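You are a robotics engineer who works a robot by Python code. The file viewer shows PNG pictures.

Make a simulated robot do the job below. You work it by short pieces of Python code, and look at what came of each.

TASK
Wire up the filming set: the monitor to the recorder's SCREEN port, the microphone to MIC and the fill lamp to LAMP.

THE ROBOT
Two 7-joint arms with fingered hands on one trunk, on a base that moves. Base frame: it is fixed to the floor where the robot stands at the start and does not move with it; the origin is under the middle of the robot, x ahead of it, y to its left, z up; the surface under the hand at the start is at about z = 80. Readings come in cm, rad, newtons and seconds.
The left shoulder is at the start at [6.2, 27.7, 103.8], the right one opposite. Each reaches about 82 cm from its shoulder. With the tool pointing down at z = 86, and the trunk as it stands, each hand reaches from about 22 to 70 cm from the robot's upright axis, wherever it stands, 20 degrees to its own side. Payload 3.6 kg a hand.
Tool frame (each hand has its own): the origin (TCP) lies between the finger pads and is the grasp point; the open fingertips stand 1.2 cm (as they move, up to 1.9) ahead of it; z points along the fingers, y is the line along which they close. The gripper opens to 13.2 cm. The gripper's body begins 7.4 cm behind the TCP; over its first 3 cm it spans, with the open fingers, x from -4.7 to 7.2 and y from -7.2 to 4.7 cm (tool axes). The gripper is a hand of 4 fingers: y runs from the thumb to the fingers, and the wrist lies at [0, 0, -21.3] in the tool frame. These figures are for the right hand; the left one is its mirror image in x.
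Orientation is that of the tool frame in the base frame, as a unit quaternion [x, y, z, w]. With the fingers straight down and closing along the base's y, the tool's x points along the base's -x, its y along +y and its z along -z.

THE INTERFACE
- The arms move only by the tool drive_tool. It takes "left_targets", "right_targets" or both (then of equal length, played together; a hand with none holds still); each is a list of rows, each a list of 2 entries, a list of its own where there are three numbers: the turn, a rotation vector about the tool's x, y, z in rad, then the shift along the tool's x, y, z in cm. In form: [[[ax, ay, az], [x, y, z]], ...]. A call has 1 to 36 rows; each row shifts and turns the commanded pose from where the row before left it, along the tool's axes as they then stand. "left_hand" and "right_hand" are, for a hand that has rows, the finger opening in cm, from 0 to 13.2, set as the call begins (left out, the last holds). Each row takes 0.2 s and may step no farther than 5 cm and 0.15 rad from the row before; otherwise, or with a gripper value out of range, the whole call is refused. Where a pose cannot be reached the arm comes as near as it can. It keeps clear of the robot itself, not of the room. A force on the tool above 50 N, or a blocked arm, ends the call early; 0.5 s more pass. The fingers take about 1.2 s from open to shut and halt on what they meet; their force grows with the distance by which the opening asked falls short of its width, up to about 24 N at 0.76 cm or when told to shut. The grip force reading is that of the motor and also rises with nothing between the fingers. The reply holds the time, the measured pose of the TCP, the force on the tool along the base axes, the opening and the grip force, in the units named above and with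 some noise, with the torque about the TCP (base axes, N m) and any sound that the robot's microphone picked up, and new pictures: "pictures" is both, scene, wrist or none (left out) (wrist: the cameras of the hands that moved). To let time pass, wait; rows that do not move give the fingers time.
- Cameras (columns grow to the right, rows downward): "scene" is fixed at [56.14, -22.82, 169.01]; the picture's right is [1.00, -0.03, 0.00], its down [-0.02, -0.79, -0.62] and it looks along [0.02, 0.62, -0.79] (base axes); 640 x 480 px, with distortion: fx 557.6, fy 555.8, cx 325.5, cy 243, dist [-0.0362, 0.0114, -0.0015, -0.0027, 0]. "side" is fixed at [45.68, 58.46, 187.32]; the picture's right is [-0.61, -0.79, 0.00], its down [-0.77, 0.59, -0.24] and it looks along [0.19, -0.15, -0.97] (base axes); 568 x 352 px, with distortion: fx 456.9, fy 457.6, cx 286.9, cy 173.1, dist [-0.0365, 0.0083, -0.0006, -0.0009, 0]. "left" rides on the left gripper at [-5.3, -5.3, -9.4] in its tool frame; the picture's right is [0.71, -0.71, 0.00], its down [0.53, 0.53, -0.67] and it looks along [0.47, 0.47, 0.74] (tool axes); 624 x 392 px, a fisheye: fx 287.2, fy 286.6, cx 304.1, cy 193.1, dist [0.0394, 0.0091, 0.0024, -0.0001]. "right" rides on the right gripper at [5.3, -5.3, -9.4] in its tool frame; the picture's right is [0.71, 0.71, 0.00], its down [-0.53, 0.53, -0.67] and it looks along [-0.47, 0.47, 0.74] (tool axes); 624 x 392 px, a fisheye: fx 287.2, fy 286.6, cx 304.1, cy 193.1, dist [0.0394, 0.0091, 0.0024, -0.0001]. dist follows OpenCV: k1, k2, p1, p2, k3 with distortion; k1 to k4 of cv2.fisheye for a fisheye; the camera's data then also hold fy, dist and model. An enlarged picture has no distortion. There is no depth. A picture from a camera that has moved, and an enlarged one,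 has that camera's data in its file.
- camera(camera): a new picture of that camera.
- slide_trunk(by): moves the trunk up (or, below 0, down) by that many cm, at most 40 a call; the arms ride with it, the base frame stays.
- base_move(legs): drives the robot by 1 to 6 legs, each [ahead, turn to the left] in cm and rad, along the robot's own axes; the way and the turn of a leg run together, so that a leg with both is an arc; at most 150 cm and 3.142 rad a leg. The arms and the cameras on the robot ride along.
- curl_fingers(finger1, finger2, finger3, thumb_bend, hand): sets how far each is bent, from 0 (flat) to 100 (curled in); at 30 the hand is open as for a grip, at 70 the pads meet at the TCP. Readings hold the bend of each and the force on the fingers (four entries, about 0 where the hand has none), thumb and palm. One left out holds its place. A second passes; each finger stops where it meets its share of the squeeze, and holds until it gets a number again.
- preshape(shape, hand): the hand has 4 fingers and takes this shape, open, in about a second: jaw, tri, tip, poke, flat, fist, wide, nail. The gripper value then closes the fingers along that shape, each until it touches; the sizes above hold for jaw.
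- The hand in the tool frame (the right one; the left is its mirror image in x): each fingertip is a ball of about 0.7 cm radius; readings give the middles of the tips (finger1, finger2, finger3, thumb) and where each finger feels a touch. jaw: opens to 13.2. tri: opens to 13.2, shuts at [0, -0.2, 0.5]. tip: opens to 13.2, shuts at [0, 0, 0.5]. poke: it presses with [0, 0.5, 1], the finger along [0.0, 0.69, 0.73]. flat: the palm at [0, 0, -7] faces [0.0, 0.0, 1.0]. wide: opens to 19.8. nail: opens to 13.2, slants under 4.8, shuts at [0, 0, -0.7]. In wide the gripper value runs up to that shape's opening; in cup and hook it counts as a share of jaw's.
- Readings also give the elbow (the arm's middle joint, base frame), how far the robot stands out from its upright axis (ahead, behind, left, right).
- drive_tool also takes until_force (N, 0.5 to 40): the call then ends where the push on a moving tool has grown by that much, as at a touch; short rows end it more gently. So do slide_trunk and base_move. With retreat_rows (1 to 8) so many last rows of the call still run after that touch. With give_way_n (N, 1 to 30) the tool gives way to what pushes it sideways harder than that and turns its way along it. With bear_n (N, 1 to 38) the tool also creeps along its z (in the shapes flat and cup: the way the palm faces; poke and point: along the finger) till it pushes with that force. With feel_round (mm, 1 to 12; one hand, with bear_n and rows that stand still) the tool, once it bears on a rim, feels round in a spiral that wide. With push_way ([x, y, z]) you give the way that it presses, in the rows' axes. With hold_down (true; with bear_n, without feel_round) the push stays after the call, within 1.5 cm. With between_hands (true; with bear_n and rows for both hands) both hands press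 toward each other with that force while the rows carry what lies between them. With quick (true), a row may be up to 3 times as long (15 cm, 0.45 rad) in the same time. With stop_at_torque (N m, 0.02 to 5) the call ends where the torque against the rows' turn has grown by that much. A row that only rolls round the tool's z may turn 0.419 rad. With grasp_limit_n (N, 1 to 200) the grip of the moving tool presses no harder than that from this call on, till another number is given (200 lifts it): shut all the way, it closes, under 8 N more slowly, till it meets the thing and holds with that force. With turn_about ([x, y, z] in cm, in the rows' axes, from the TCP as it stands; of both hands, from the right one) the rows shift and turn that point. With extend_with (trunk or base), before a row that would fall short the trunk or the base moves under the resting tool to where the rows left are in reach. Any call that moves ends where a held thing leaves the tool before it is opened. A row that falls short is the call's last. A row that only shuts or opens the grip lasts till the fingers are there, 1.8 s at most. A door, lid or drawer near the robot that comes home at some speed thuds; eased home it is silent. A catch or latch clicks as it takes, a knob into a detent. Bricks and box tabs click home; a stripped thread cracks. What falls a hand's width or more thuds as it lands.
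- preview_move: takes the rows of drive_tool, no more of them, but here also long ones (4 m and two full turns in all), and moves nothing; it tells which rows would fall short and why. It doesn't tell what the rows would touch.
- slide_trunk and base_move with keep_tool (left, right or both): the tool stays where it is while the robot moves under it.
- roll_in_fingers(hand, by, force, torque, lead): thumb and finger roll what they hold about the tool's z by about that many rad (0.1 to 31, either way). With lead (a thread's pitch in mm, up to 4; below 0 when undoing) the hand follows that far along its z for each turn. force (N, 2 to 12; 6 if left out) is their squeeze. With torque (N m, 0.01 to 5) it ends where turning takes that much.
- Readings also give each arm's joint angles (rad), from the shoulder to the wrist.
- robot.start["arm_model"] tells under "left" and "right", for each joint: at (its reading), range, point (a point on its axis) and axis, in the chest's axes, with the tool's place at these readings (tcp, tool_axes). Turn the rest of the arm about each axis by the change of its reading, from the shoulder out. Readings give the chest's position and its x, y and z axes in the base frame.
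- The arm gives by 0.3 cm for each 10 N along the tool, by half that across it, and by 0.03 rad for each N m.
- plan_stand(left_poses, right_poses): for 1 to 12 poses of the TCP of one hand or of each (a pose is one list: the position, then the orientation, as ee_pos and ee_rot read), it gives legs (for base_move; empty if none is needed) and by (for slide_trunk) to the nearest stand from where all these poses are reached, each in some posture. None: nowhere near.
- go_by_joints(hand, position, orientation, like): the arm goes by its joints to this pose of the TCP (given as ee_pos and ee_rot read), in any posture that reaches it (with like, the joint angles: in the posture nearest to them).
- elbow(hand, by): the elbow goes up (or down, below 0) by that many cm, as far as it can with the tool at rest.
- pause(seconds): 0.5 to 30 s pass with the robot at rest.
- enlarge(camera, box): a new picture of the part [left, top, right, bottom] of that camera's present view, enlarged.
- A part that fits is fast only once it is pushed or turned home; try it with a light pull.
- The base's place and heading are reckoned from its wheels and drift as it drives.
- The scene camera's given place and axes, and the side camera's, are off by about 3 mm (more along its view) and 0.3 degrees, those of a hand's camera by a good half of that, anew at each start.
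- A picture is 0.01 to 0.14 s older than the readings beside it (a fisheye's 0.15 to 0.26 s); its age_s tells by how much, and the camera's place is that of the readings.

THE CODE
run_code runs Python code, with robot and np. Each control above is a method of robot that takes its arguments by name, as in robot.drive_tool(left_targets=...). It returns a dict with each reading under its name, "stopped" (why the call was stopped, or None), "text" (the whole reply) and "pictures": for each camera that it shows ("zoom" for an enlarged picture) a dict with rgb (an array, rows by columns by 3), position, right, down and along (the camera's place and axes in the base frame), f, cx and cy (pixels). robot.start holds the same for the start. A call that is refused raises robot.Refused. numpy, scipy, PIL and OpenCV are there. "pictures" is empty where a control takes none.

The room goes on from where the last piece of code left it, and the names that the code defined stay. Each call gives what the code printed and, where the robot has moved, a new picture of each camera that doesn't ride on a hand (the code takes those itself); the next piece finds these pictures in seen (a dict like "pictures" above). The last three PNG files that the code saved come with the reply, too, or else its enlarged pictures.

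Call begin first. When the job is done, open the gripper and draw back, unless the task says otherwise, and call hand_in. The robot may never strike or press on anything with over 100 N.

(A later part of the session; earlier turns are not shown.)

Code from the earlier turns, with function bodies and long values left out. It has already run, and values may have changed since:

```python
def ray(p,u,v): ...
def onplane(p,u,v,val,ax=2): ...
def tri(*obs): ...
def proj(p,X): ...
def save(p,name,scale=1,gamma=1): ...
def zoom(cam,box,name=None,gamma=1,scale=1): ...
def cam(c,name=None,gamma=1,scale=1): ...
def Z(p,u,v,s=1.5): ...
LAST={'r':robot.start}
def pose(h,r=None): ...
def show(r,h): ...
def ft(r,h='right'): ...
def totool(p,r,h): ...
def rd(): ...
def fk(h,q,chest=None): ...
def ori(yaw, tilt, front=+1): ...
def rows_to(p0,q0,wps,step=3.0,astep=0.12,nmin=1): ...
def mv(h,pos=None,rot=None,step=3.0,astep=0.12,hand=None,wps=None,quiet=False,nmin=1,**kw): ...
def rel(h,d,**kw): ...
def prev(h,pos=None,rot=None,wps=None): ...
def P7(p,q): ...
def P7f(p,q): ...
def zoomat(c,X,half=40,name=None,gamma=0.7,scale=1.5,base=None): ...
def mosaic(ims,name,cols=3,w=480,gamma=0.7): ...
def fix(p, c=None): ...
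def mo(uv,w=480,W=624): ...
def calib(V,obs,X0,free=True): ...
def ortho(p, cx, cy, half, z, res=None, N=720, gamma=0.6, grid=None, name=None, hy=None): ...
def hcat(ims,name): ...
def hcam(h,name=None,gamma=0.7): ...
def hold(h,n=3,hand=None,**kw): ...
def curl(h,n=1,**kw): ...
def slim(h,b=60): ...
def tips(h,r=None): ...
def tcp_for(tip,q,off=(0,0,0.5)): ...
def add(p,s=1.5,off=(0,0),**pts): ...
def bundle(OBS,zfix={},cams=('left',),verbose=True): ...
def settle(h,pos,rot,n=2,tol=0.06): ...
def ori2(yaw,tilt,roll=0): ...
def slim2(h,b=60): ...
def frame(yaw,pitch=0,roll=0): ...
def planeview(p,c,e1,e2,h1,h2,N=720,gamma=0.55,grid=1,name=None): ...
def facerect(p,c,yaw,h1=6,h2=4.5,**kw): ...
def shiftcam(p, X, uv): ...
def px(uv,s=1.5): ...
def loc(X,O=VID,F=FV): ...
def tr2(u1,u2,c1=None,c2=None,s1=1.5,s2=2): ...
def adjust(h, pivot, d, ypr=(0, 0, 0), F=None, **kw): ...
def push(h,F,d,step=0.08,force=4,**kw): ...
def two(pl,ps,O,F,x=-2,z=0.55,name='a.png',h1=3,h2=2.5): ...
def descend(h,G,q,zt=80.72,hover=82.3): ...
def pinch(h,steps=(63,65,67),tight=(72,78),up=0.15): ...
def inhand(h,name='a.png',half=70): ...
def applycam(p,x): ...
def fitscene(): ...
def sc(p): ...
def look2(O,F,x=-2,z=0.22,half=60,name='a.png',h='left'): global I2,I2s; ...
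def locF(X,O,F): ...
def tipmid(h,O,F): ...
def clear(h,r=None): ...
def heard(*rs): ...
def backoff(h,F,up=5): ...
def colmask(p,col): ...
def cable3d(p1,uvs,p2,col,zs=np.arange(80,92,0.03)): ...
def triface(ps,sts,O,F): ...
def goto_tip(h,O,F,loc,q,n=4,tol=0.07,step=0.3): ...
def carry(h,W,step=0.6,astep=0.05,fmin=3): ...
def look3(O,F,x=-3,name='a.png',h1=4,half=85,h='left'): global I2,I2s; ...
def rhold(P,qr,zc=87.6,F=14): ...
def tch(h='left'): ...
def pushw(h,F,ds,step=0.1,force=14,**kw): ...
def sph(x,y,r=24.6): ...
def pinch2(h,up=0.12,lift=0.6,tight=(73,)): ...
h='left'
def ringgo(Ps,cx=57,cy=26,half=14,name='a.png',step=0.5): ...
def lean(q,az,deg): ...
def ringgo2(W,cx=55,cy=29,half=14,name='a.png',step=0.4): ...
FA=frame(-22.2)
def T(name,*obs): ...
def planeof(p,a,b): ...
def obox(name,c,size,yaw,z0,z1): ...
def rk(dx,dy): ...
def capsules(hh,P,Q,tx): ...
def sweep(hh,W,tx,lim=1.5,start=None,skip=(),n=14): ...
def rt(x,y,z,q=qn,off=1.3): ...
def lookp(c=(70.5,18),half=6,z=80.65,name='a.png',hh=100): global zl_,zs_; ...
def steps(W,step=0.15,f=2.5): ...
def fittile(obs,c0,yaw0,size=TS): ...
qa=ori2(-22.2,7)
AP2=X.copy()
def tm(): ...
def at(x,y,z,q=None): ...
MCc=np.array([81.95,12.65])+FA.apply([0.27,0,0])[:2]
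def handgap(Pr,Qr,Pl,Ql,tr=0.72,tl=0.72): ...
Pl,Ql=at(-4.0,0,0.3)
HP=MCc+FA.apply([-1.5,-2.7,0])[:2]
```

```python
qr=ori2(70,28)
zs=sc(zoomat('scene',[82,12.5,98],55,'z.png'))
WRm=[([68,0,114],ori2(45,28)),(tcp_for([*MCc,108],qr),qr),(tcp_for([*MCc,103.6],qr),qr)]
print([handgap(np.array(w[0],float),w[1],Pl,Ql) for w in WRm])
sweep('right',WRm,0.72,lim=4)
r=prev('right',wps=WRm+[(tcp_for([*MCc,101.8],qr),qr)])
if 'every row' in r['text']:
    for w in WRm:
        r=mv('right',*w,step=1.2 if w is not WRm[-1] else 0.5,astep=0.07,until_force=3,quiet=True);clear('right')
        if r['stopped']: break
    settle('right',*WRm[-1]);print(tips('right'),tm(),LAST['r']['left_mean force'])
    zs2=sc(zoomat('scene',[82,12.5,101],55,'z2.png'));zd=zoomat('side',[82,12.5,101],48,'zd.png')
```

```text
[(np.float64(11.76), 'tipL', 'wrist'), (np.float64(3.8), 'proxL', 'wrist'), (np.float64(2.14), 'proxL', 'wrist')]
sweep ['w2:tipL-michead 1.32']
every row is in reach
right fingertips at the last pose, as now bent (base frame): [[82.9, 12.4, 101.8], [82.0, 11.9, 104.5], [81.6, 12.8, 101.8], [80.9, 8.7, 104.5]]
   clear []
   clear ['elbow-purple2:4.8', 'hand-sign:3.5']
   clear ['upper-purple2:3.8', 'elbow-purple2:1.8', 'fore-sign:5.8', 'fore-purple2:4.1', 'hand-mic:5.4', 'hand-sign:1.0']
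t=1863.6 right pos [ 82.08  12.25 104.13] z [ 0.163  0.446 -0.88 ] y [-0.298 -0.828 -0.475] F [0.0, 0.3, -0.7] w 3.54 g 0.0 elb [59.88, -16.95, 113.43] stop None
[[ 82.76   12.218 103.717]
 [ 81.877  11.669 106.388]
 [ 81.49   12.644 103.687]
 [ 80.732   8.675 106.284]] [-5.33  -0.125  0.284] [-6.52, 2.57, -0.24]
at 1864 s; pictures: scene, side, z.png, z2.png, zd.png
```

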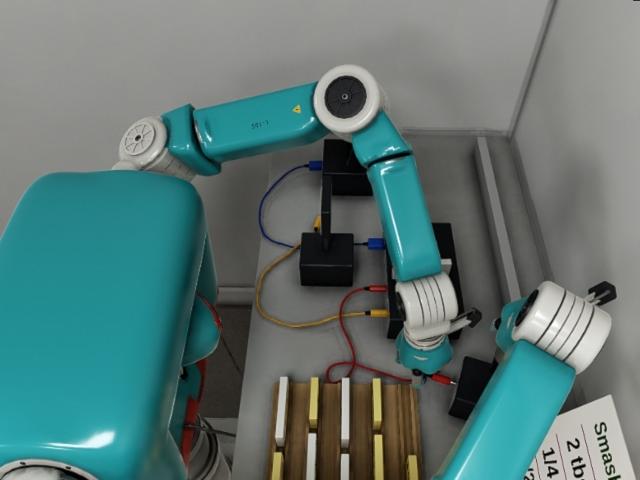

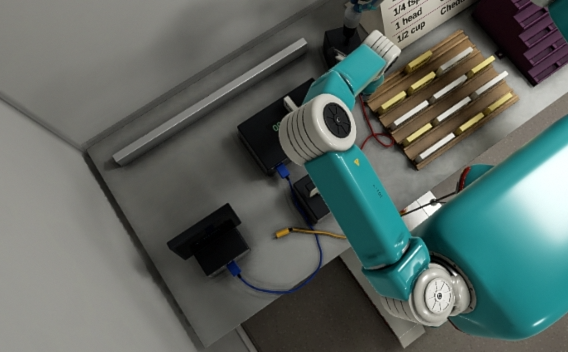

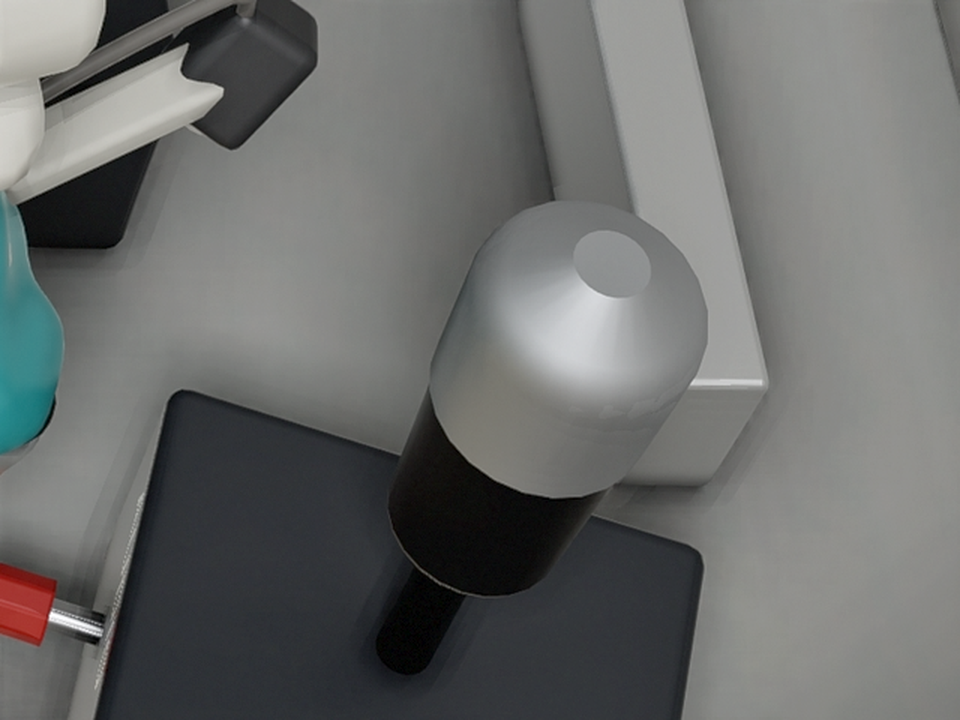

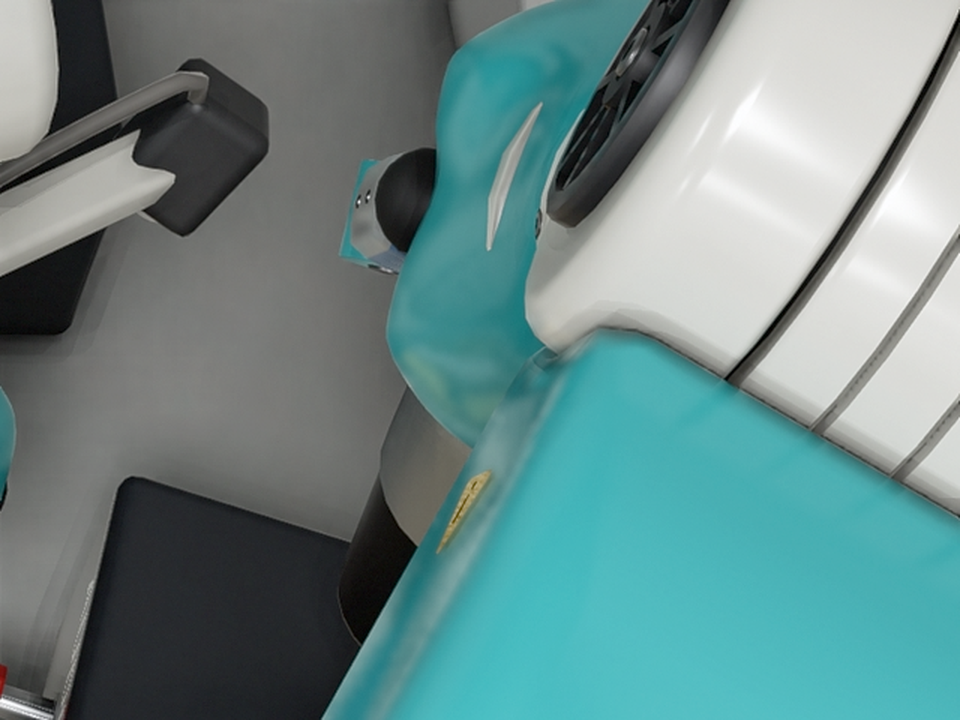

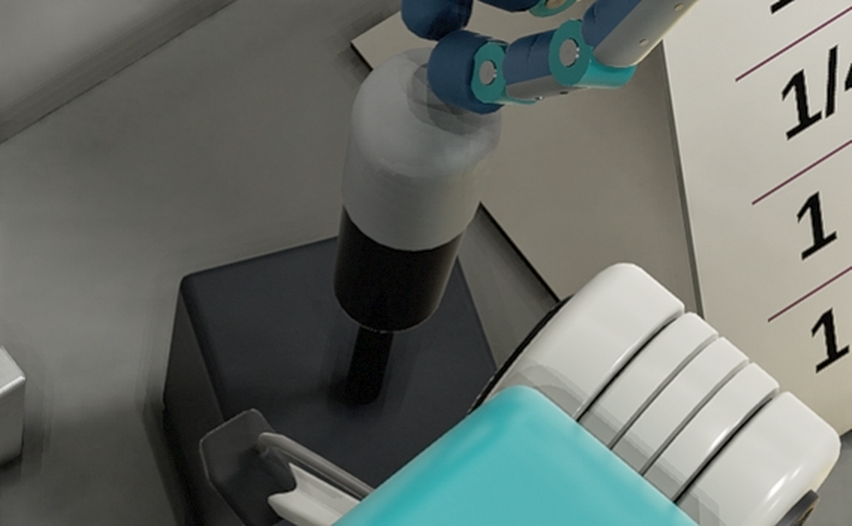

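```python
r=robot.elbow(hand='right',by=10);LAST['r']=r;show(r,'right');clear('right')
HT=onplane(zs,612/1.5,264/1.5,101.26);print(HT)
settle('right',tcp_for([HT[0],HT[1]+0.05,102.9],qr),qr);clear('right')
r=mv('right',tcp_for([HT[0],HT[1]+0.05,101.6],qr),qr,step=0.1,until_force=3,quiet=True);rd();print(tips('right')[[0,2]],LAST['r']['right_mean force'],tch('right'));clear('right')
zd=zoomat('side',[82,12.5,101],48,'zd.png')
```

```text
t=1865.2 right pos [ 82.06  12.24 104.15] z [ 0.163  0.446 -0.88 ] y [-0.298 -0.828 -0.475] F [1.0, 0.6, 0.3] w 3.53 g 0.0 elb [56.78, -16.85, 123.22] stop None
   clear ['hand-mic:5.3', 'hand-sign:1.1']
[ 82.219  12.457 101.26 ]
t=1867.7 right pos [ 82.17  12.25 103.22] z [ 0.162  0.44  -0.883] y [-0.309 -0.828 -0.469] F [0.0, -0.2, 0.0] w 3.55 g 0.2 elb [57.19, -16.55, 122.75] stop None
   clear ['hand-mic:4.5', 'hand-sign:0.6']
t=1869.8 right pos [ 82.19  12.24 102.9 ] z [ 0.16   0.443 -0.882] y [-0.305 -0.828 -0.471] F [-0.6, -0.2, 2.1] w 3.43 g 0.6 elb [57.61, -16.47, 122.81] stop stopped in row 8 (right hand): the force on the tool changed by as much as was asked; the commanded pose now lies on the row's line, as far along as the tool got
[[ 82.95   12.177 102.489]
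 [ 81.74   12.654 102.53 ]] [-0.07, -0.21, 2.57] ['right_touch: [-, -, [-0.59, 0.44, 1.32], -]']
   clear ['hand-mic:4.2', 'hand-sign:0.5']
at 1870 s; pictures: scene, side, zd.png
```

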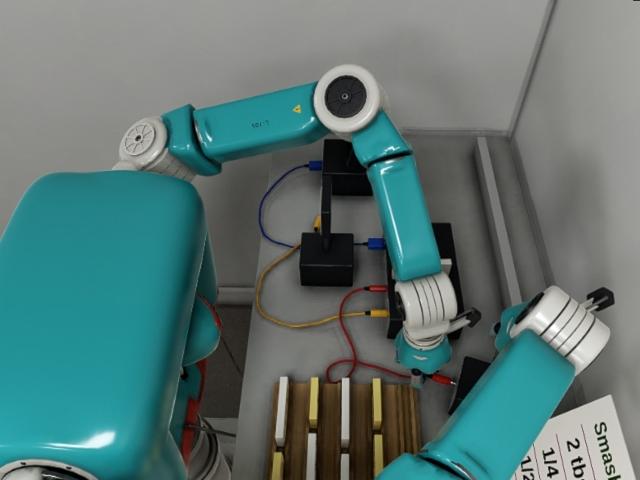

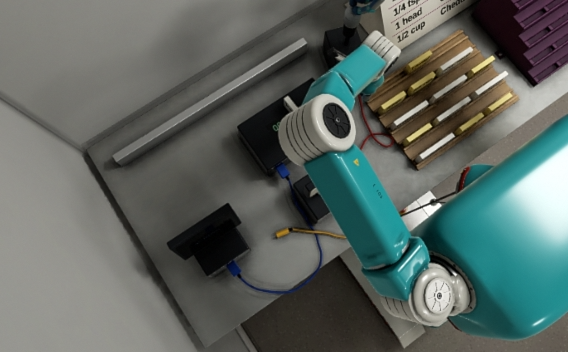

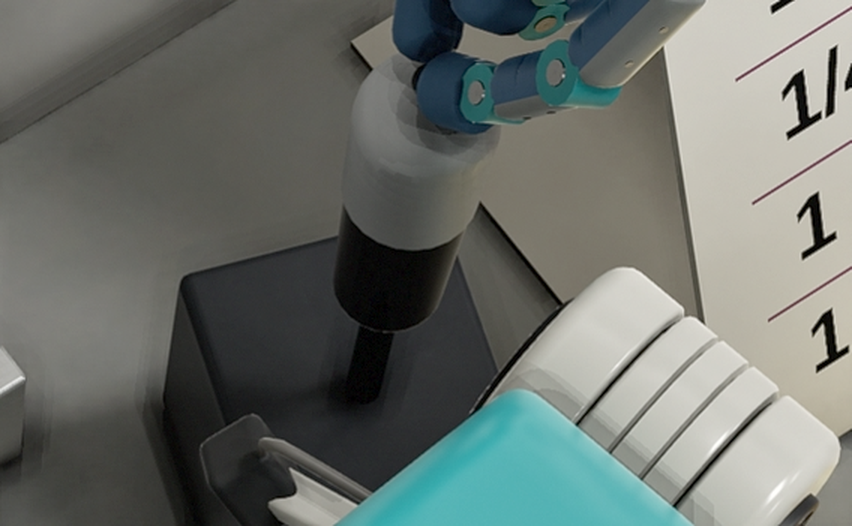

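```python
dn=list(map(float,pose('right')[1].inv().apply([0,0,-1])))
r=hold('right',8,bear_n=16,push_way=dn,hold_down=True);r=rd();show(r,'right');print(tch('right'),tips('right')[[0,2]])
r=pushw(h,FA,[[0.7,0.08,0.04]],step=0.07,force=7);print(tm(),LAST['r']['right_mean force'])
look3(AP2,FA,x=-3.0,h1=4,half=85)
```

```text
t=1873.2 right pos [ 82.15  12.2  102.9 ] z [ 0.168  0.452 -0.876] y [-0.297 -0.824 -0.482] F [-1.8, -1.3, 14.6] w 3.51 g 9.6 elb [57.35, -16.94, 122.6] stop None
['right_touch: [[0.59, 0.45, 1.37], -, [-0.69, 0.42, 1.24], -]'] [[ 82.732  12.304 102.448]
 [ 81.59   12.674 102.33 ]]
moved [0.387 0.136 0.05 ] Fstop [-9.789  0.433 -1.2  ] F [-8.928 -0.328 -0.23 ] fing [0.8, 0.0, 0.2]  [] ['left_touch: [[-0.26, -0.49, 0.38], -, -, -]']
[-5.167 -0.057  0.21 ] [-1.08, -1.19, 15.05]
tips [-5.167 -0.057  0.21 ]
at 1876 s; pictures: scene, side, a.png
```

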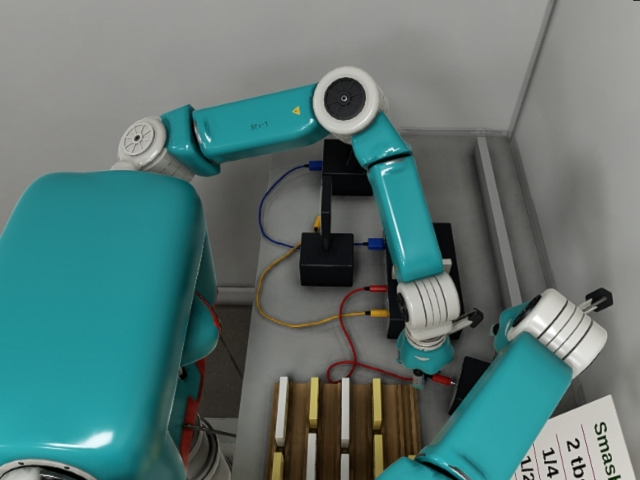

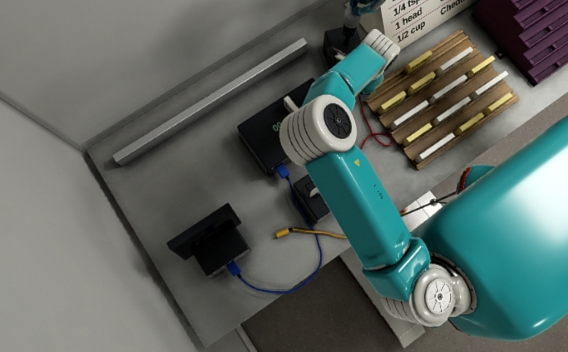

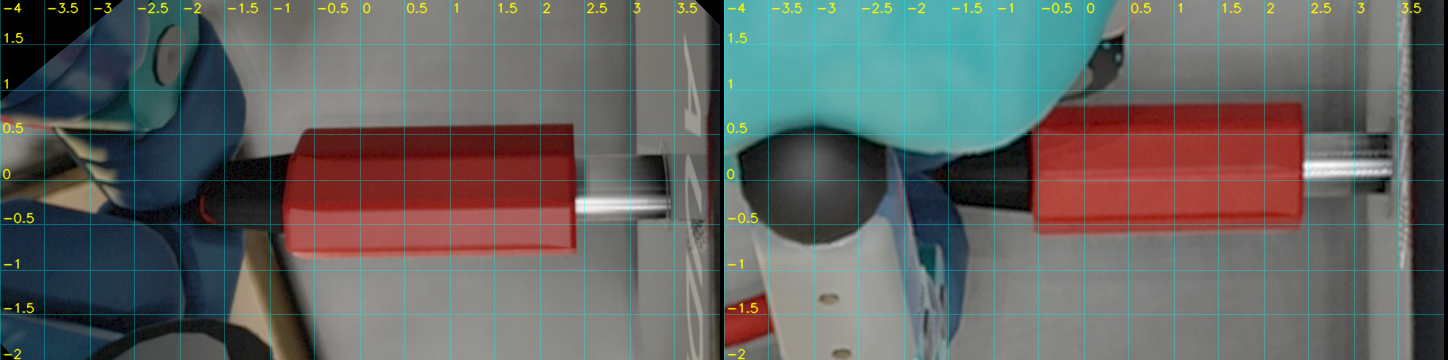

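```python
r=curl(h,1,finger1=76,finger3=76);ft(r,h);print(LAST['r']['right_mean force'] if 'right_mean force' in r else r['right_contact_force'])
r=pushw(h,FA,[[0.8,0.1,0.03]],step=0.07,force=8);print(tm(),LAST['r']['right_mean force'],LAST['r'][h+'_fingertips'])
look3(AP2,FA,x=-3.0,h1=4,half=85)
```

```text
fingers [[-0.4, -0.06, 0.35], [-0.05, -0.64, -2.08], [0.41, 0.03, 0.27], [-0.07, 2.35, -3.72]] [71.0, 87.0, 71.0, 100.0] 3.33 [0.7, 0.0, 0.3, 0.0, 0.0, 0.0] 0.3
[-0.8, -1.22, 15.27]
moved [0.853 0.186 0.08 ] Fstop [-9.525 -0.215 -1.1  ] F [-8.982  0.017 -0.63 ] fing [0.3, 0.0, 0.2]  ['heard: snap'] ['left_touch: [[-0.2, -0.47, 0.27], -, -, -]']
[-4.269  0.129  0.429] [-1.14, -0.94, 15.29] [[-0.41, -0.06, 0.29], [-0.04, -0.63, -2.22], [0.46, 0.01, 0.31], [-0.07, 2.35, -3.72]]
tips [-4.269  0.129  0.429]
at 1881 s; pictures: scene, side, a.png
```

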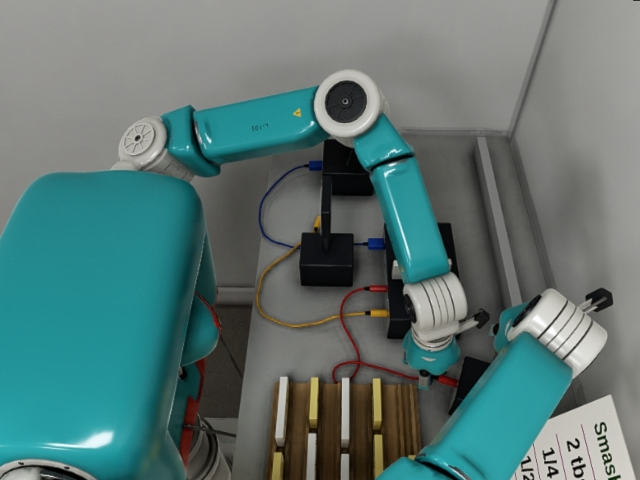

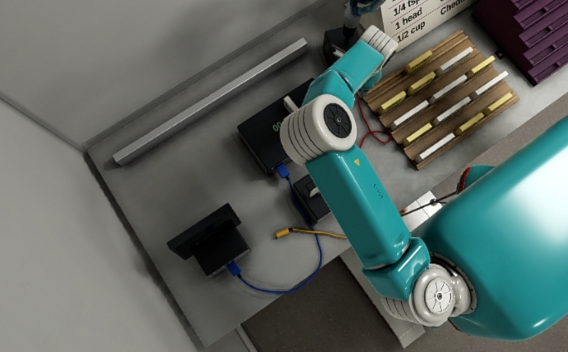

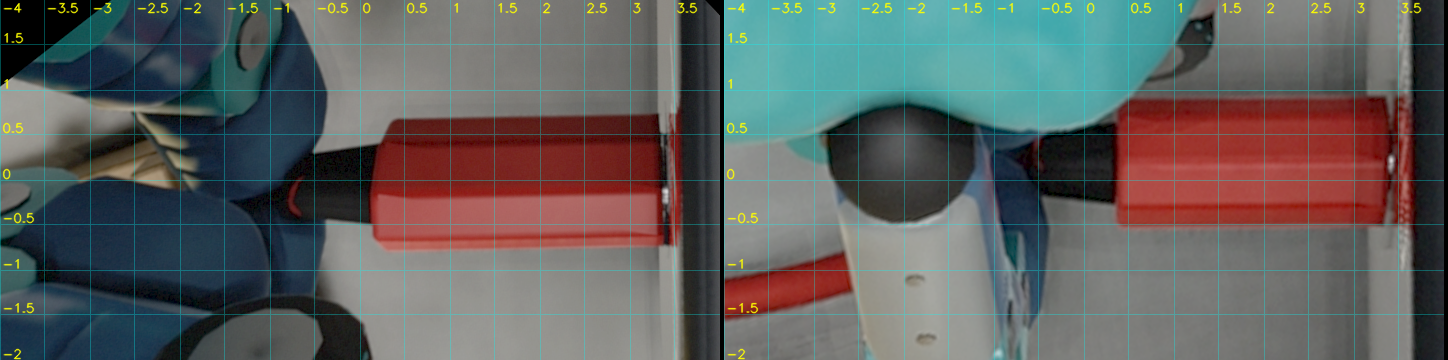

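```python
r=pushw(h,FA,[[0.25,0,0]],step=0.05,force=4);print(tm())
look3(AP2,FA,x=-3.0,h1=4,half=85,name='b.png')
for i in range(3):
    r=push(h,FA,[-0.6,0,0.15],step=0.2,force=40)
    if abs(FA.inv().apply(LAST['r'][h+'_mean force'])[0])<1.5: break
r=push(h,FA,[-0.5,0,1.8],step=0.3,force=4)
r=curl(h,1,finger1=66,finger3=66)
r=push(h,FA,[-1.0,1.0,6],step=0.8,force=4)
for i in range(3):
    r=rel('right',[0,0,0.8],step=0.2,quiet=True);rd()
    if LAST['r']['right_mean force'][2]<1.5: break
r=mv('right',tcp_for([*MCc,108],qr),qr,step=0.8,until_force=4,quiet=True);clear('right')
r=mv('right',[68,0,115],ori2(45,28),step=1.5,astep=0.08,until_force=4,quiet=True);clear('right')
r=mv('right',[61,-8,113],ori2(10,32),step=1.5,astep=0.08,until_force=4,quiet=True);clear('right');rd()
zs=sc(zoomat('scene',[77,14,85],60,'z.png'))
```

```text
moved [-0.04  -0.114  0.08 ] Fstop [-11.388   0.645  -0.5  ] F [-11.353   0.746   0.21 ] fing [0.8, 0.0, 0.5]  [] ['left_touch: [[-0.3, -0.43, 0.32], -, [0.25, -0.44, 0.3], -]']
[-4.312  0.077  0.539]
tips [-4.312  0.077  0.539]
t=1883.7 left pos [73.13 16.14 84.1 ] z [ 0.096 -0.036 -0.995] y [-0.919  0.38  -0.103] F [-3.7, 1.6, 1.0] w 3.28 g 0.1 elb [61.56, 40.4, 119.09] stop stopped in row 4 (left hand): the held thing left the tool; the commanded pose is now the measured one
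moved [-0.122 -0.018 -0.2  ] Fstop [-4.03   0.083  1.   ] F [-4.092  0.631  0.83 ] fing [0.0, 0.0, 0.0, 0.1, 0.0, 0.0] stopped in row 4 (left hand): the held thing left the tool;  []
moved [-0.288 -0.009  0.25 ] Fstop [2.432 0.128 2.9  ] F [2.392 0.306 2.2  ] fing [0.1, 0.1, 0.1, 0.0, 0.1, 0.0]  []
moved [-0.478  0.086  0.15 ] Fstop [9.748 0.198 2.1  ] F [10.074  0.061  0.75 ] fing [0.0, 0.0, 0.0, 0.0, 0.0, 0.0]  []
moved [-0.608  0.087  1.52 ] Fstop [-1.015 -0.954 -0.7  ] F [ 0.255  0.115 -0.09 ] fing [0.0, 0.0, 0.0, 0.0, 0.0, 0.1]  []
moved [-1.097  1.021  6.2  ] Fstop [-0.357  0.61   0.2  ] F [ 0.08   0.227 -0.23 ] fing [0.1, 0.1, 0.0, 0.1, 0.0, 0.0]  []
   clear ['hand-sign:3.4']
   clear []
   clear []
at 1915 s; pictures: scene, side, b.png, z.png
```

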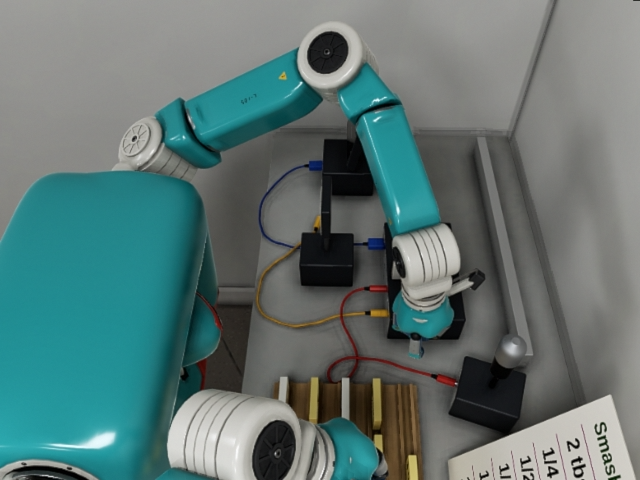

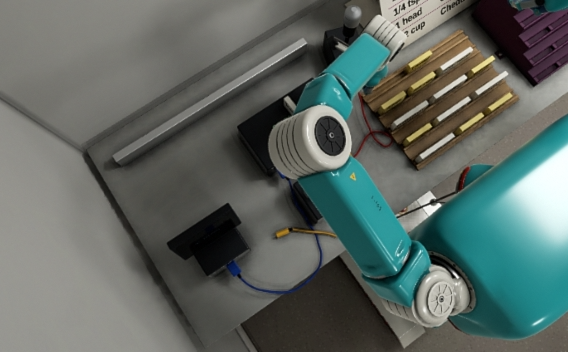

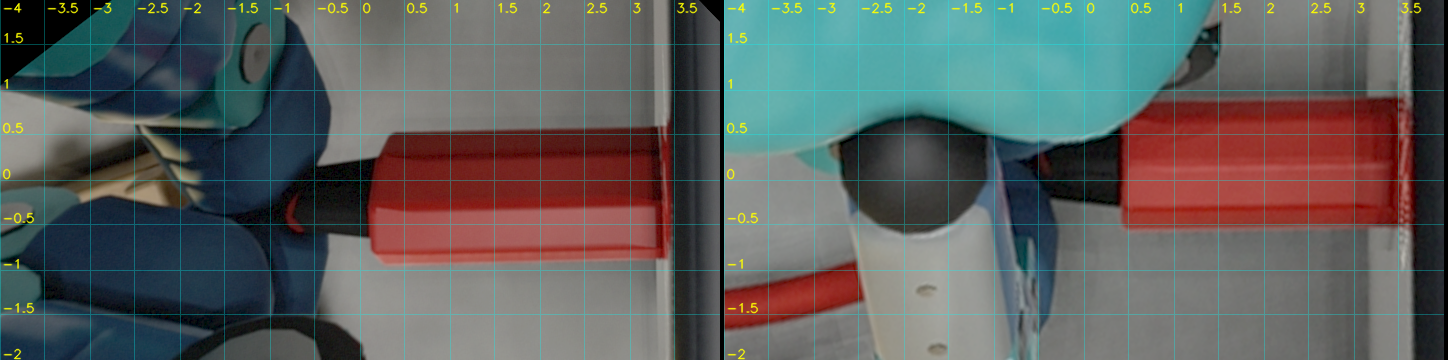

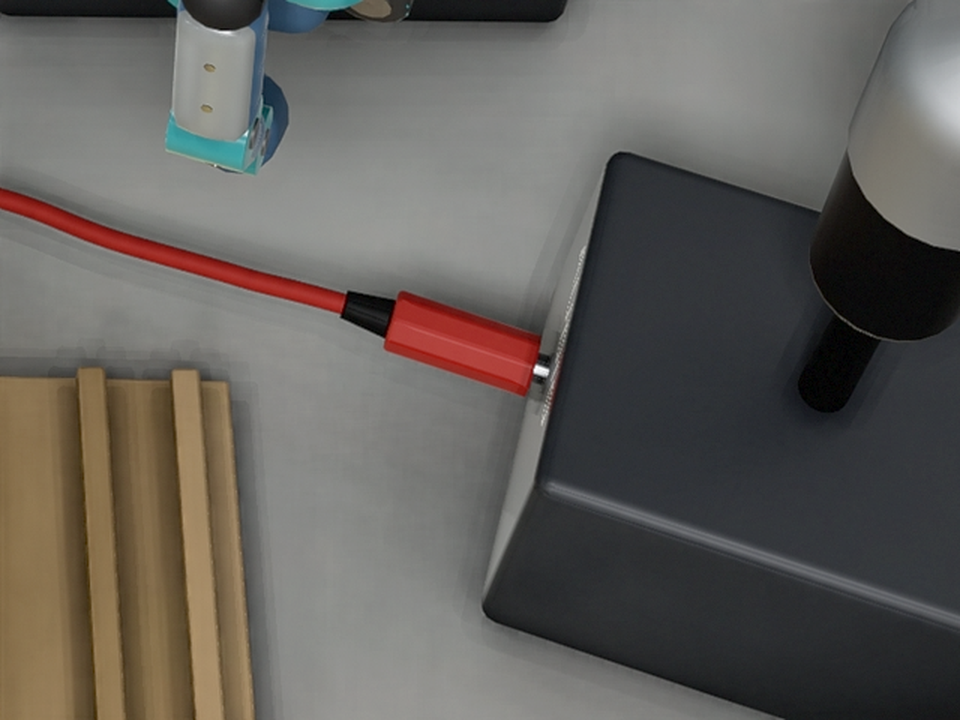

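```python
def michold():
    for w in [([68,0,115],ori2(45,28)),(tcp_for([HT[0],HT[1],108],qr),qr)]:
        r=mv('right',*w,step=1.3,astep=0.08,until_force=3,quiet=True);clear('right')
    if LAST['r']['right_elbow'][2]<121:
        r=robot.elbow(hand='right',by=123-LAST['r']['right_elbow'][2]+2);LAST['r']=r
    r=mv('right',tcp_for([HT[0],HT[1]+0.05,103.3],qr),qr,step=0.5,until_force=3,quiet=True);clear('right')
    settle('right',tcp_for([HT[0]+0.03,HT[1]+0.05,103.0],qr),qr)
    r=mv('right',tcp_for([HT[0]+0.03,HT[1]+0.05,101.8],qr),qr,step=0.1,until_force=3,quiet=True)
    dn=list(map(float,pose('right')[1].inv().apply([0,0,-1])))
    r=hold('right',8,bear_n=15,push_way=dn,hold_down=True);r=rd();show(r,'right');print(tch('right'))
curl(h,2,finger1=73,finger3=73)
ok=steps([at(-5.3,0.03,3.0)],step=0.6,f=3)
goto_tip(h,AP2,FA,[-5.25,0.03,1.8],qa,n=3,tol=0.1)
michold()
look3(AP2,FA,x=-3.0,h1=4,half=85)
```

```text
[[72.58, 16.95, 86.54], [72.18, 16.01, 86.49]] [0.2, -0.16, 0.48] [0.0, 0.0, 0.1]  []
tip at [-5.34  -0.059  1.869] tries 1
   clear []
   clear ['hand-sign:3.4']
   clear ['hand-mic:5.3', 'hand-sign:0.8']
t=1941.5 right pos [ 82.15  12.25 103.33] z [ 0.163  0.446 -0.88 ] y [-0.292 -0.83  -0.475] F [0.2, 0.0, 1.0] w 3.54 g 0.0 elb [57.31, -16.96, 121.92] stop None
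t=1944.0 right pos [ 82.34  12.35 103.06] z [ 0.167  0.434 -0.885] y [-0.302 -0.832 -0.465] F [1.7, -0.5, 1.3] w 3.52 g 1.9 elb [57.49, -16.82, 121.64] stop stopped in row 10 (right hand): the force on the tool changed by as much as was asked; the commanded pose now lies on the row's line, as far along as the tool got
t=1946.7 right pos [ 82.31  12.15 102.88] z [ 0.175  0.444 -0.879] y [-0.299 -0.827 -0.477] F [5.6, -3.5, 15.2] w 3.56 g 8.4 elb [57.75, -17.24, 121.68] stop None
['right_touch: [[0.42, 0.38, 1.19], -, -, -]']
tips [-5.313 -0.163  2.   ]
at 1947 s; pictures: scene, side, a.png
```

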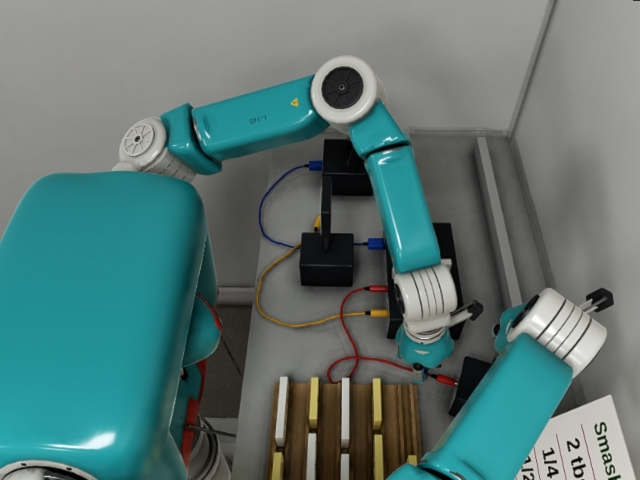

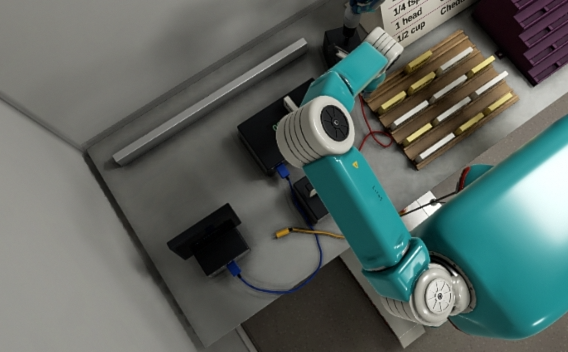

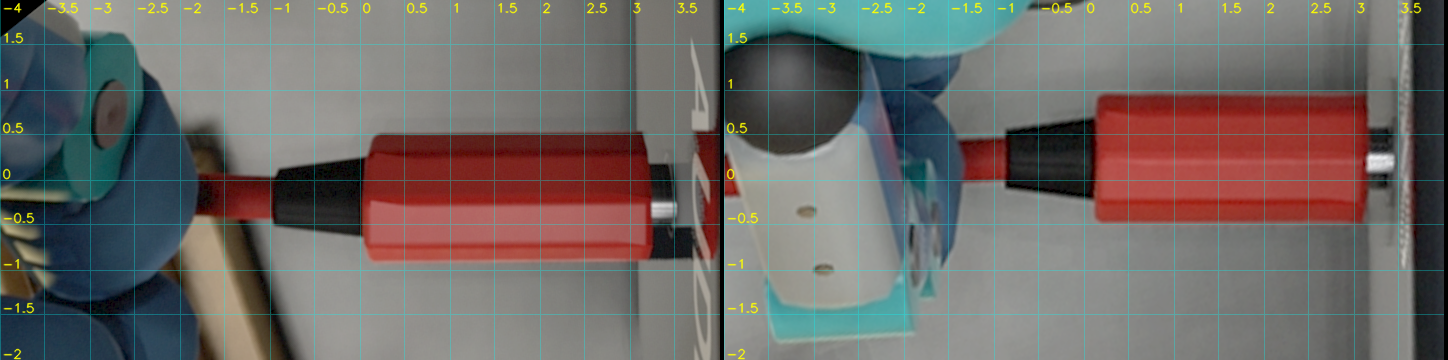

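```python
r=rel('right',[0.05,-0.03,0.9],step=0.2,quiet=True);rd();print(LAST['r']['right_mean force'])
for i in range(3):
    settle('right',np.array([82.1,12.28,103.3]),qr)
    if np.abs(pose('right')[0][:2]-[82.1,12.28]).max()<0.1: break
r=mv('right',[82.1,12.28,102.3],qr,step=0.1,until_force=3,quiet=True);print(tch('right'))
dn=list(map(float,pose('right')[1].inv().apply([0,0,-1])))
r=hold('right',8,bear_n=14,push_way=dn,hold_down=True);r=rd();show(r,'right');print(tch('right'),r['right_mean force'])
```

```text
[1.14, -0.58, 1.14]
t=1949.7 right pos [ 82.14  12.3  103.29] z [ 0.162  0.439 -0.884] y [-0.301 -0.831 -0.468] F [-0.1, 0.6, -0.4] w 3.61 g 0.1 elb [57.5, -17.17, 121.63] stop None
t=1951.5 right pos [ 82.13  12.23 102.91] z [ 0.162  0.439 -0.884] y [-0.301 -0.831 -0.468] F [1.1, -1.7, 1.7] w 3.53 g 1.6 elb [57.39, -16.99, 121.8] stop stopped in row 6 (right hand): the force on the tool changed by as much as was asked; the commanded pose now lies on the row's line, as far along as the tool got
['right_touch: [[0.49, 0.23, 0.95], -, -, -]']
t=1954.1 right pos [ 82.3   12.18 102.84] z [ 0.172  0.448 -0.878] y [-0.301 -0.824 -0.479] F [4.4, -2.8, 14.0] w 3.5 g 7.3 elb [57.45, -17.03, 121.96] stop None
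['right_touch: [[0.57, 0.37, 1.26], -, -, -]'] [3.14, -2.41, 13.53]
at 1954 s; pictures: scene, side
```

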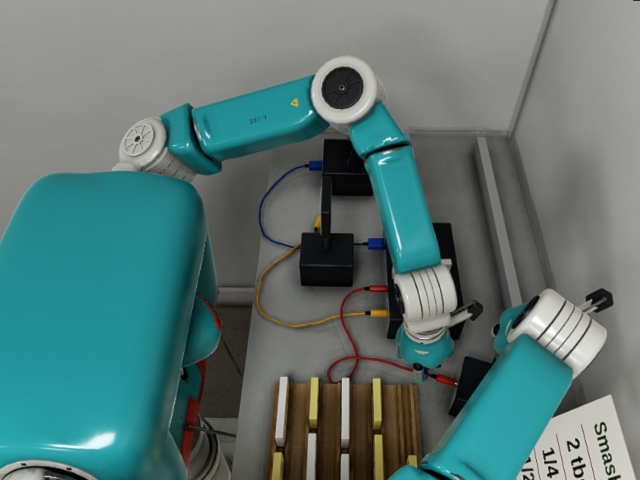

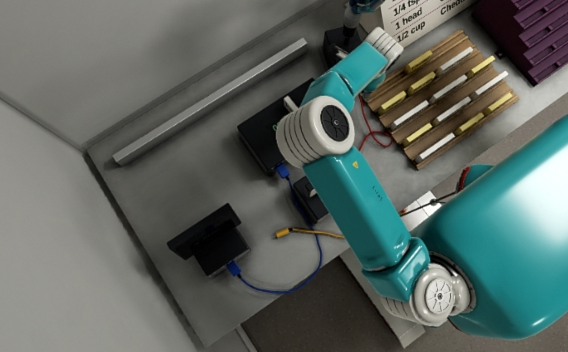

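```python
curl(h,1,finger1=75.5,finger3=75.5)
ok=steps([at(-5.2,0.08,1.0)],step=0.15,f=3)
r=mv(h,*at(-5.15,0.08,0.1),step=0.08,until_force=4,quiet=True);rd();print(tm(),FA.inv().apply(LAST['r'][h+'_mean force']))
r=pushw(h,FA,[[0.6,0,0]],step=0.06,force=4.5);print(tm())
r=pushw(h,FA,[[0.25,0,0.14],[0.55,0,0.02]],step=0.06,force=9);print(tm(),LAST['r']['right_mean force'])
look3(AP2,FA,x=-3.0,h1=4,half=85)
```

```text
t=1956.1 left pos [72.29 16.41 85.88] z [ 0.118 -0.046 -0.992] y [-0.92   0.37  -0.126] F [-0.4, -0.3, -0.6] w 3.28 g 0.1 elb [60.85, 41.52, 120.74] stop stopped in row 2 (right hand): the held thing left the tool; the commanded pose is now the measured one
[[72.55, 16.8, 85.49], [72.12, 15.91, 85.59]] [0.65, -0.22, 0.04] [0.0, 0.0, 0.0] stopped in row 2 (right hand): the held thing left []
[-4.974  0.392  0.366] [ 0.363 -0.943  3.07 ]
t=1964.1 left pos [72.7  16.36 84.08] z [ 0.115 -0.042 -0.992] y [-0.921  0.37  -0.123] F [-2.7, 0.7, 1.7] w 3.2 g 0.0 elb [61.16, 40.85, 119.03] stop stopped in row 8 (left hand): the force on the tool changed by as much as was asked; the commanded pose now lies on the row's line, as far along as the tool got
moved [ 0.067 -0.297 -0.02 ] Fstop [-2.764 -0.372  1.7  ] F [-3.198 -0.29   2.5  ] fing [0.1, 0.1, 0.0] stopped in row 8 (left hand): the force on the tool changed by as much as w [] []
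[-4.961  0.072  0.354]
t=1967.0 left pos [72.73 16.33 84.07] z [ 0.11  -0.039 -0.993] y [-0.921  0.371 -0.117] F [-3.9, 1.4, 2.5] w 3.23 g 0.0 elb [61.31, 41.07, 119.29] stop stopped in row 10 (right hand): the held thing left the tool; the commanded pose is now the measured one
moved [ 0.039 -0.016  0.   ] Fstop [-4.14  -0.177  2.5  ] F [-3.653 -0.259  1.98 ] fing [0.0, 0.0, 0.0] stopped in row 10 (right hand): the held thing left the tool; the commanded [] []
[-4.874  0.046  0.324] [3.84, -2.6, 13.21]
tips [-4.874  0.046  0.324]
at 1968 s; pictures: scene, side, a.png
```

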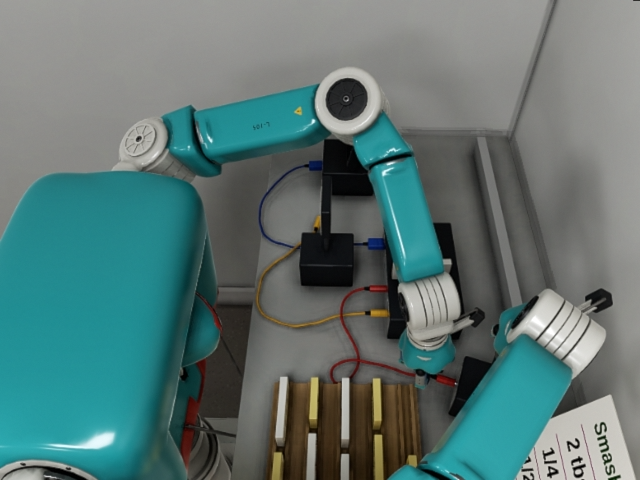

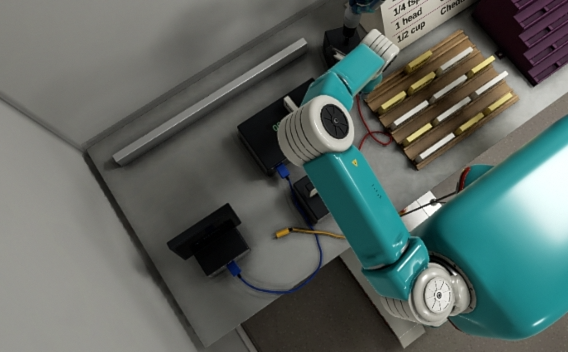

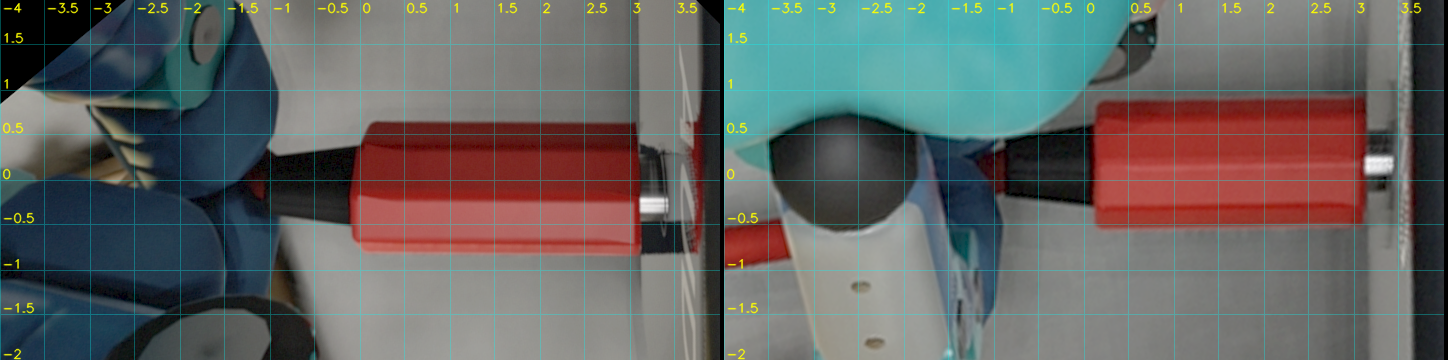

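```python
for i in range(5):
    f=FA.inv().apply(LAST['r'][h+'_mean force'])
    r=pushw(h,FA,[[0.45,0,0.1 if f[2]>1 else 0.02]],step=0.06,force=8);print(tm(),LAST['r']['right_mean force'])
    f=FA.inv().apply(LAST['r'][h+'_mean force'])
    if heard(r,LAST['r']) or f[0]<-11.5: break
look3(AP2,FA,x=-3.0,h1=4,half=85)
```

```text
t=1968.2 left pos [72.68 16.32 84.07] z [ 0.109 -0.037 -0.993] y [-0.922  0.371 -0.115] F [-3.0, 0.9, 2.1] w 3.23 g 0.0 elb [61.25, 40.79, 119.03] stop stopped in row 1 (right hand): the held thing left the tool; the commanded pose is now the measured one
moved [-0.046 -0.019  0.   ] Fstop [-3.118 -0.3    2.1  ] F [-2.652 -0.197  2.39 ] fing [0.1, 0.1, 0.1] stopped in row 1 (right hand): the held thing left the tool; the commanded  [] []
[-4.921  0.027  0.324] [4.12, -2.6, 13.19]
t=1969.6 left pos [72.65 16.33 84.08] z [ 0.11  -0.039 -0.993] y [-0.921  0.371 -0.117] F [-2.0, 1.0, 2.1] w 3.24 g 0.1 elb [61.25, 40.79, 119.03] stop stopped in row 3 (right hand): the held thing left the tool; the commanded pose is now the measured one
moved [-0.019 -0.008  0.01 ] Fstop [-2.23  0.17  2.1 ] F [-2.016 -0.088  1.91 ] fing [0.0, 0.0, 0.0] stopped in row 3 (right hand): the held thing left the tool; the commanded  [] []
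[-4.918 -0.05   0.246] [5.16, -3.69, 14.7]
moved [ 0.47  0.04 -0.1 ] Fstop [-6.744  0.38   0.   ] F [-6.99  -0.206 -0.34 ] fing [0.0, 0.0, 0.0]  [] []
[-4.478 -0.045  0.213] [5.62, -3.68, 14.05]
moved [0.128 0.084 0.1  ] Fstop [-9.693 -0.067  0.1  ] F [-9.205 -0.311 -0.8  ] fing [0.2, 0.0, 0.0]  [] []
[-4.385  0.085  0.264] [5.67, -2.87, 13.94]
t=1977.3 left pos [73.23 16.2  84.03] z [ 0.099 -0.032 -0.995] y [-0.922  0.372 -0.104] F [-4.8, 2.6, -0.2] w 3.21 g 0.0 elb [61.39, 40.5, 118.85] stop stopped in row 8 (right hand): the held thing left the tool; the commanded pose is now the measured one
moved [-0.029 -0.034 -0.05 ] Fstop [-5.427  0.594 -0.2  ] F [-5.707  0.382  1.1  ] fing [0.0, 0.0, 0.1] stopped in row 8 (right hand): the held thing left the tool; the commanded  [] []
[-4.367  0.011  0.259] [5.11, -2.68, 13.31]
tips [-4.367  0.011  0.259]
at 1978 s; pictures: scene, side, a.png
```

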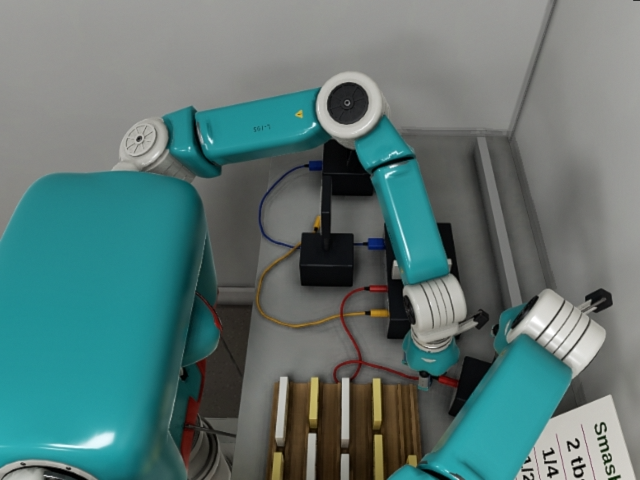

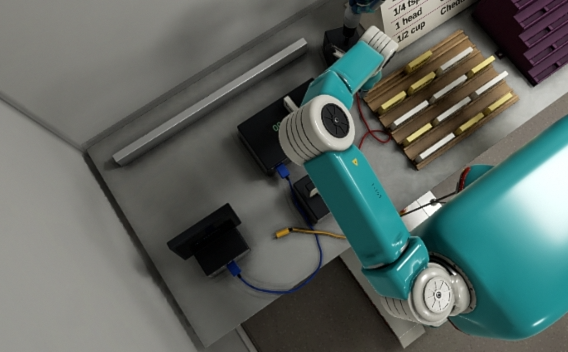

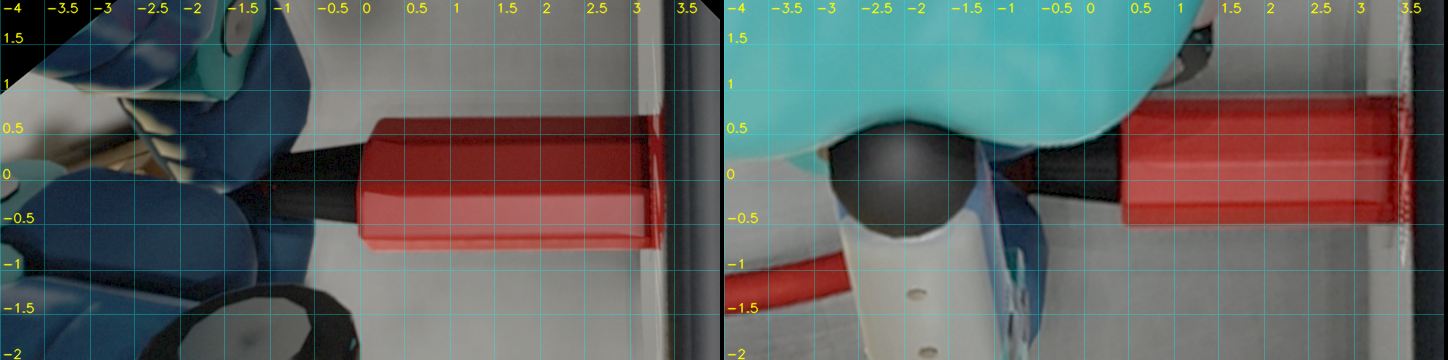

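```python
for i in range(6):
    r=pushw(h,FA,[[0.4,0,0.02]],step=0.08,force=8);print(tm(),LAST['r']['right_mean force'])
    f=FA.inv().apply(LAST['r'][h+'_mean force'])
    if f[0]<-11: break
look3(AP2,FA,x=-3.0,h1=4,half=85,name='b.png')
for i in range(3):
    if FA.inv().apply(LAST['r'][h+'_mean force'])[0]>-5: break
    r=push(h,FA,[-0.2,0,0.02],step=0.1,force=40)
for b in (68,63):
    r=curl(h,1,finger1=b,finger3=b);print(b,FA.inv().apply(r[h+'_contact_force']),r[h+'_finger forces'][:3],heard(r))
for i in range(3):
    r=push(h,FA,[0,0,2.0],step=0.3,force=4)
    if tm()[2]>2: break
for i in range(3):
    r=rel('right',[0,0,0.8],step=0.2,quiet=True);rd()
    if LAST['r']['right_mean force'][2]<1.0: break
r=mv(h,*at(-6,1,8),step=0.8,until_force=4,quiet=True)
r=mv('right',tcp_for([*MCc,108],qr),qr,step=0.8,until_force=4,quiet=True);clear('right')
r=mv('right',[68,0,115],ori2(45,28),step=1.5,astep=0.08,until_force=4,quiet=True);clear('right')
r=mv('right',[61,-8,113],ori2(10,32),step=1.5,astep=0.08,until_force=4,quiet=True);clear('right');rd()
zs=sc(zoomat('scene',[77,14,85],60,'z.png'))
```

```text
moved [ 0.308  0.039 -0.1  ] Fstop [-11.309  -0.079  -0.3  ] F [-10.738   0.165   0.19 ] fing [1.0, 0.0, 0.5]  [] ['left_touch: [[-0.22, -0.5, 0.23], -, [0.34, -0.44, 0.22], -]']
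[-4.066 -0.     0.213] [5.68, -3.28, 13.12]
moved [ 0.26  -0.002 -0.16 ] Fstop [-15.957   0.725   0.1  ] F [-16.087   0.833  -0.03 ] fing [3.6, 0.1, 2.1]  [] ['left_touch: [[-0.03, -0.29, 0.03], -, [0.35, -0.3, 0.07], -]']
[-3.777  0.089  0.001] [6.86, -2.86, 14.61]
tips [-3.777  0.089  0.001]
moved [-0.045  0.003  0.04 ] Fstop [-13.353   0.167  -0.1  ] F [-12.858   0.013  -0.27 ] fing [2.2, 0.0, 1.6, 0.0, 0.0, 0.0]  []
moved [-0.069  0.091  0.04 ] Fstop [-10.163   0.821   0.4  ] F [-9.672  0.039 -0.08 ] fing [1.4, 0.0, 1.0, 0.0, 0.0, 0.1]  []
t=1986.9 left pos [73.4  16.07 83.76] z [ 0.093 -0.031 -0.995] y [-0.923  0.372 -0.098] F [-3.8, 1.4, 1.3] w 3.26 g 0.1 elb [61.71, 40.56, 118.37] stop stopped in row 3 (left hand): the held thing left the tool; the commanded pose is now the measured one
moved [-0.242 -0.174 -0.09 ] Fstop [-4.047 -0.14   1.3  ] F [-3.859  0.088  0.6  ] fing [0.0, 0.0, 0.1, 0.1, 0.1, 0.1] stopped in row 3 (left hand): the held thing left the tool;  []
68 [-5.434  1.671  1.1  ] [0.1, 0.0, 0.0] []
63 [-0.707  0.144 -0.3  ] [0.0, 0.1, 0.0] []
moved [0.016 0.093 2.11 ] Fstop [-0.198 -0.837  0.6  ] F [-0.238  0.054  0.64 ] fing [0.0, 0.0, 0.0, 0.1, 0.0, 0.0]  []
moved [ 0.063 -0.05   1.92 ] Fstop [-0.501 -0.096 -0.3  ] F [ 0.284 -0.035  0.02 ] fing [0.0, 0.1, 0.1, 0.0, 0.1, 0.0]  []
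t=1995.8 right pos [ 82.26  12.15 102.86] z [ 0.172  0.439 -0.882] y [-0.298 -0.83  -0.471] F [2.3, -1.1, 1.4] w 3.61 g 2.1 elb [57.62, -17.54, 121.59] stop stopped in row 4 (right hand): the held thing left the tool; the commanded pose is now the measured one
   clear ['hand-sign:3.4']
   clear []
   clear []
at 2017 s; pictures: scene, side, b.png, z.png
```

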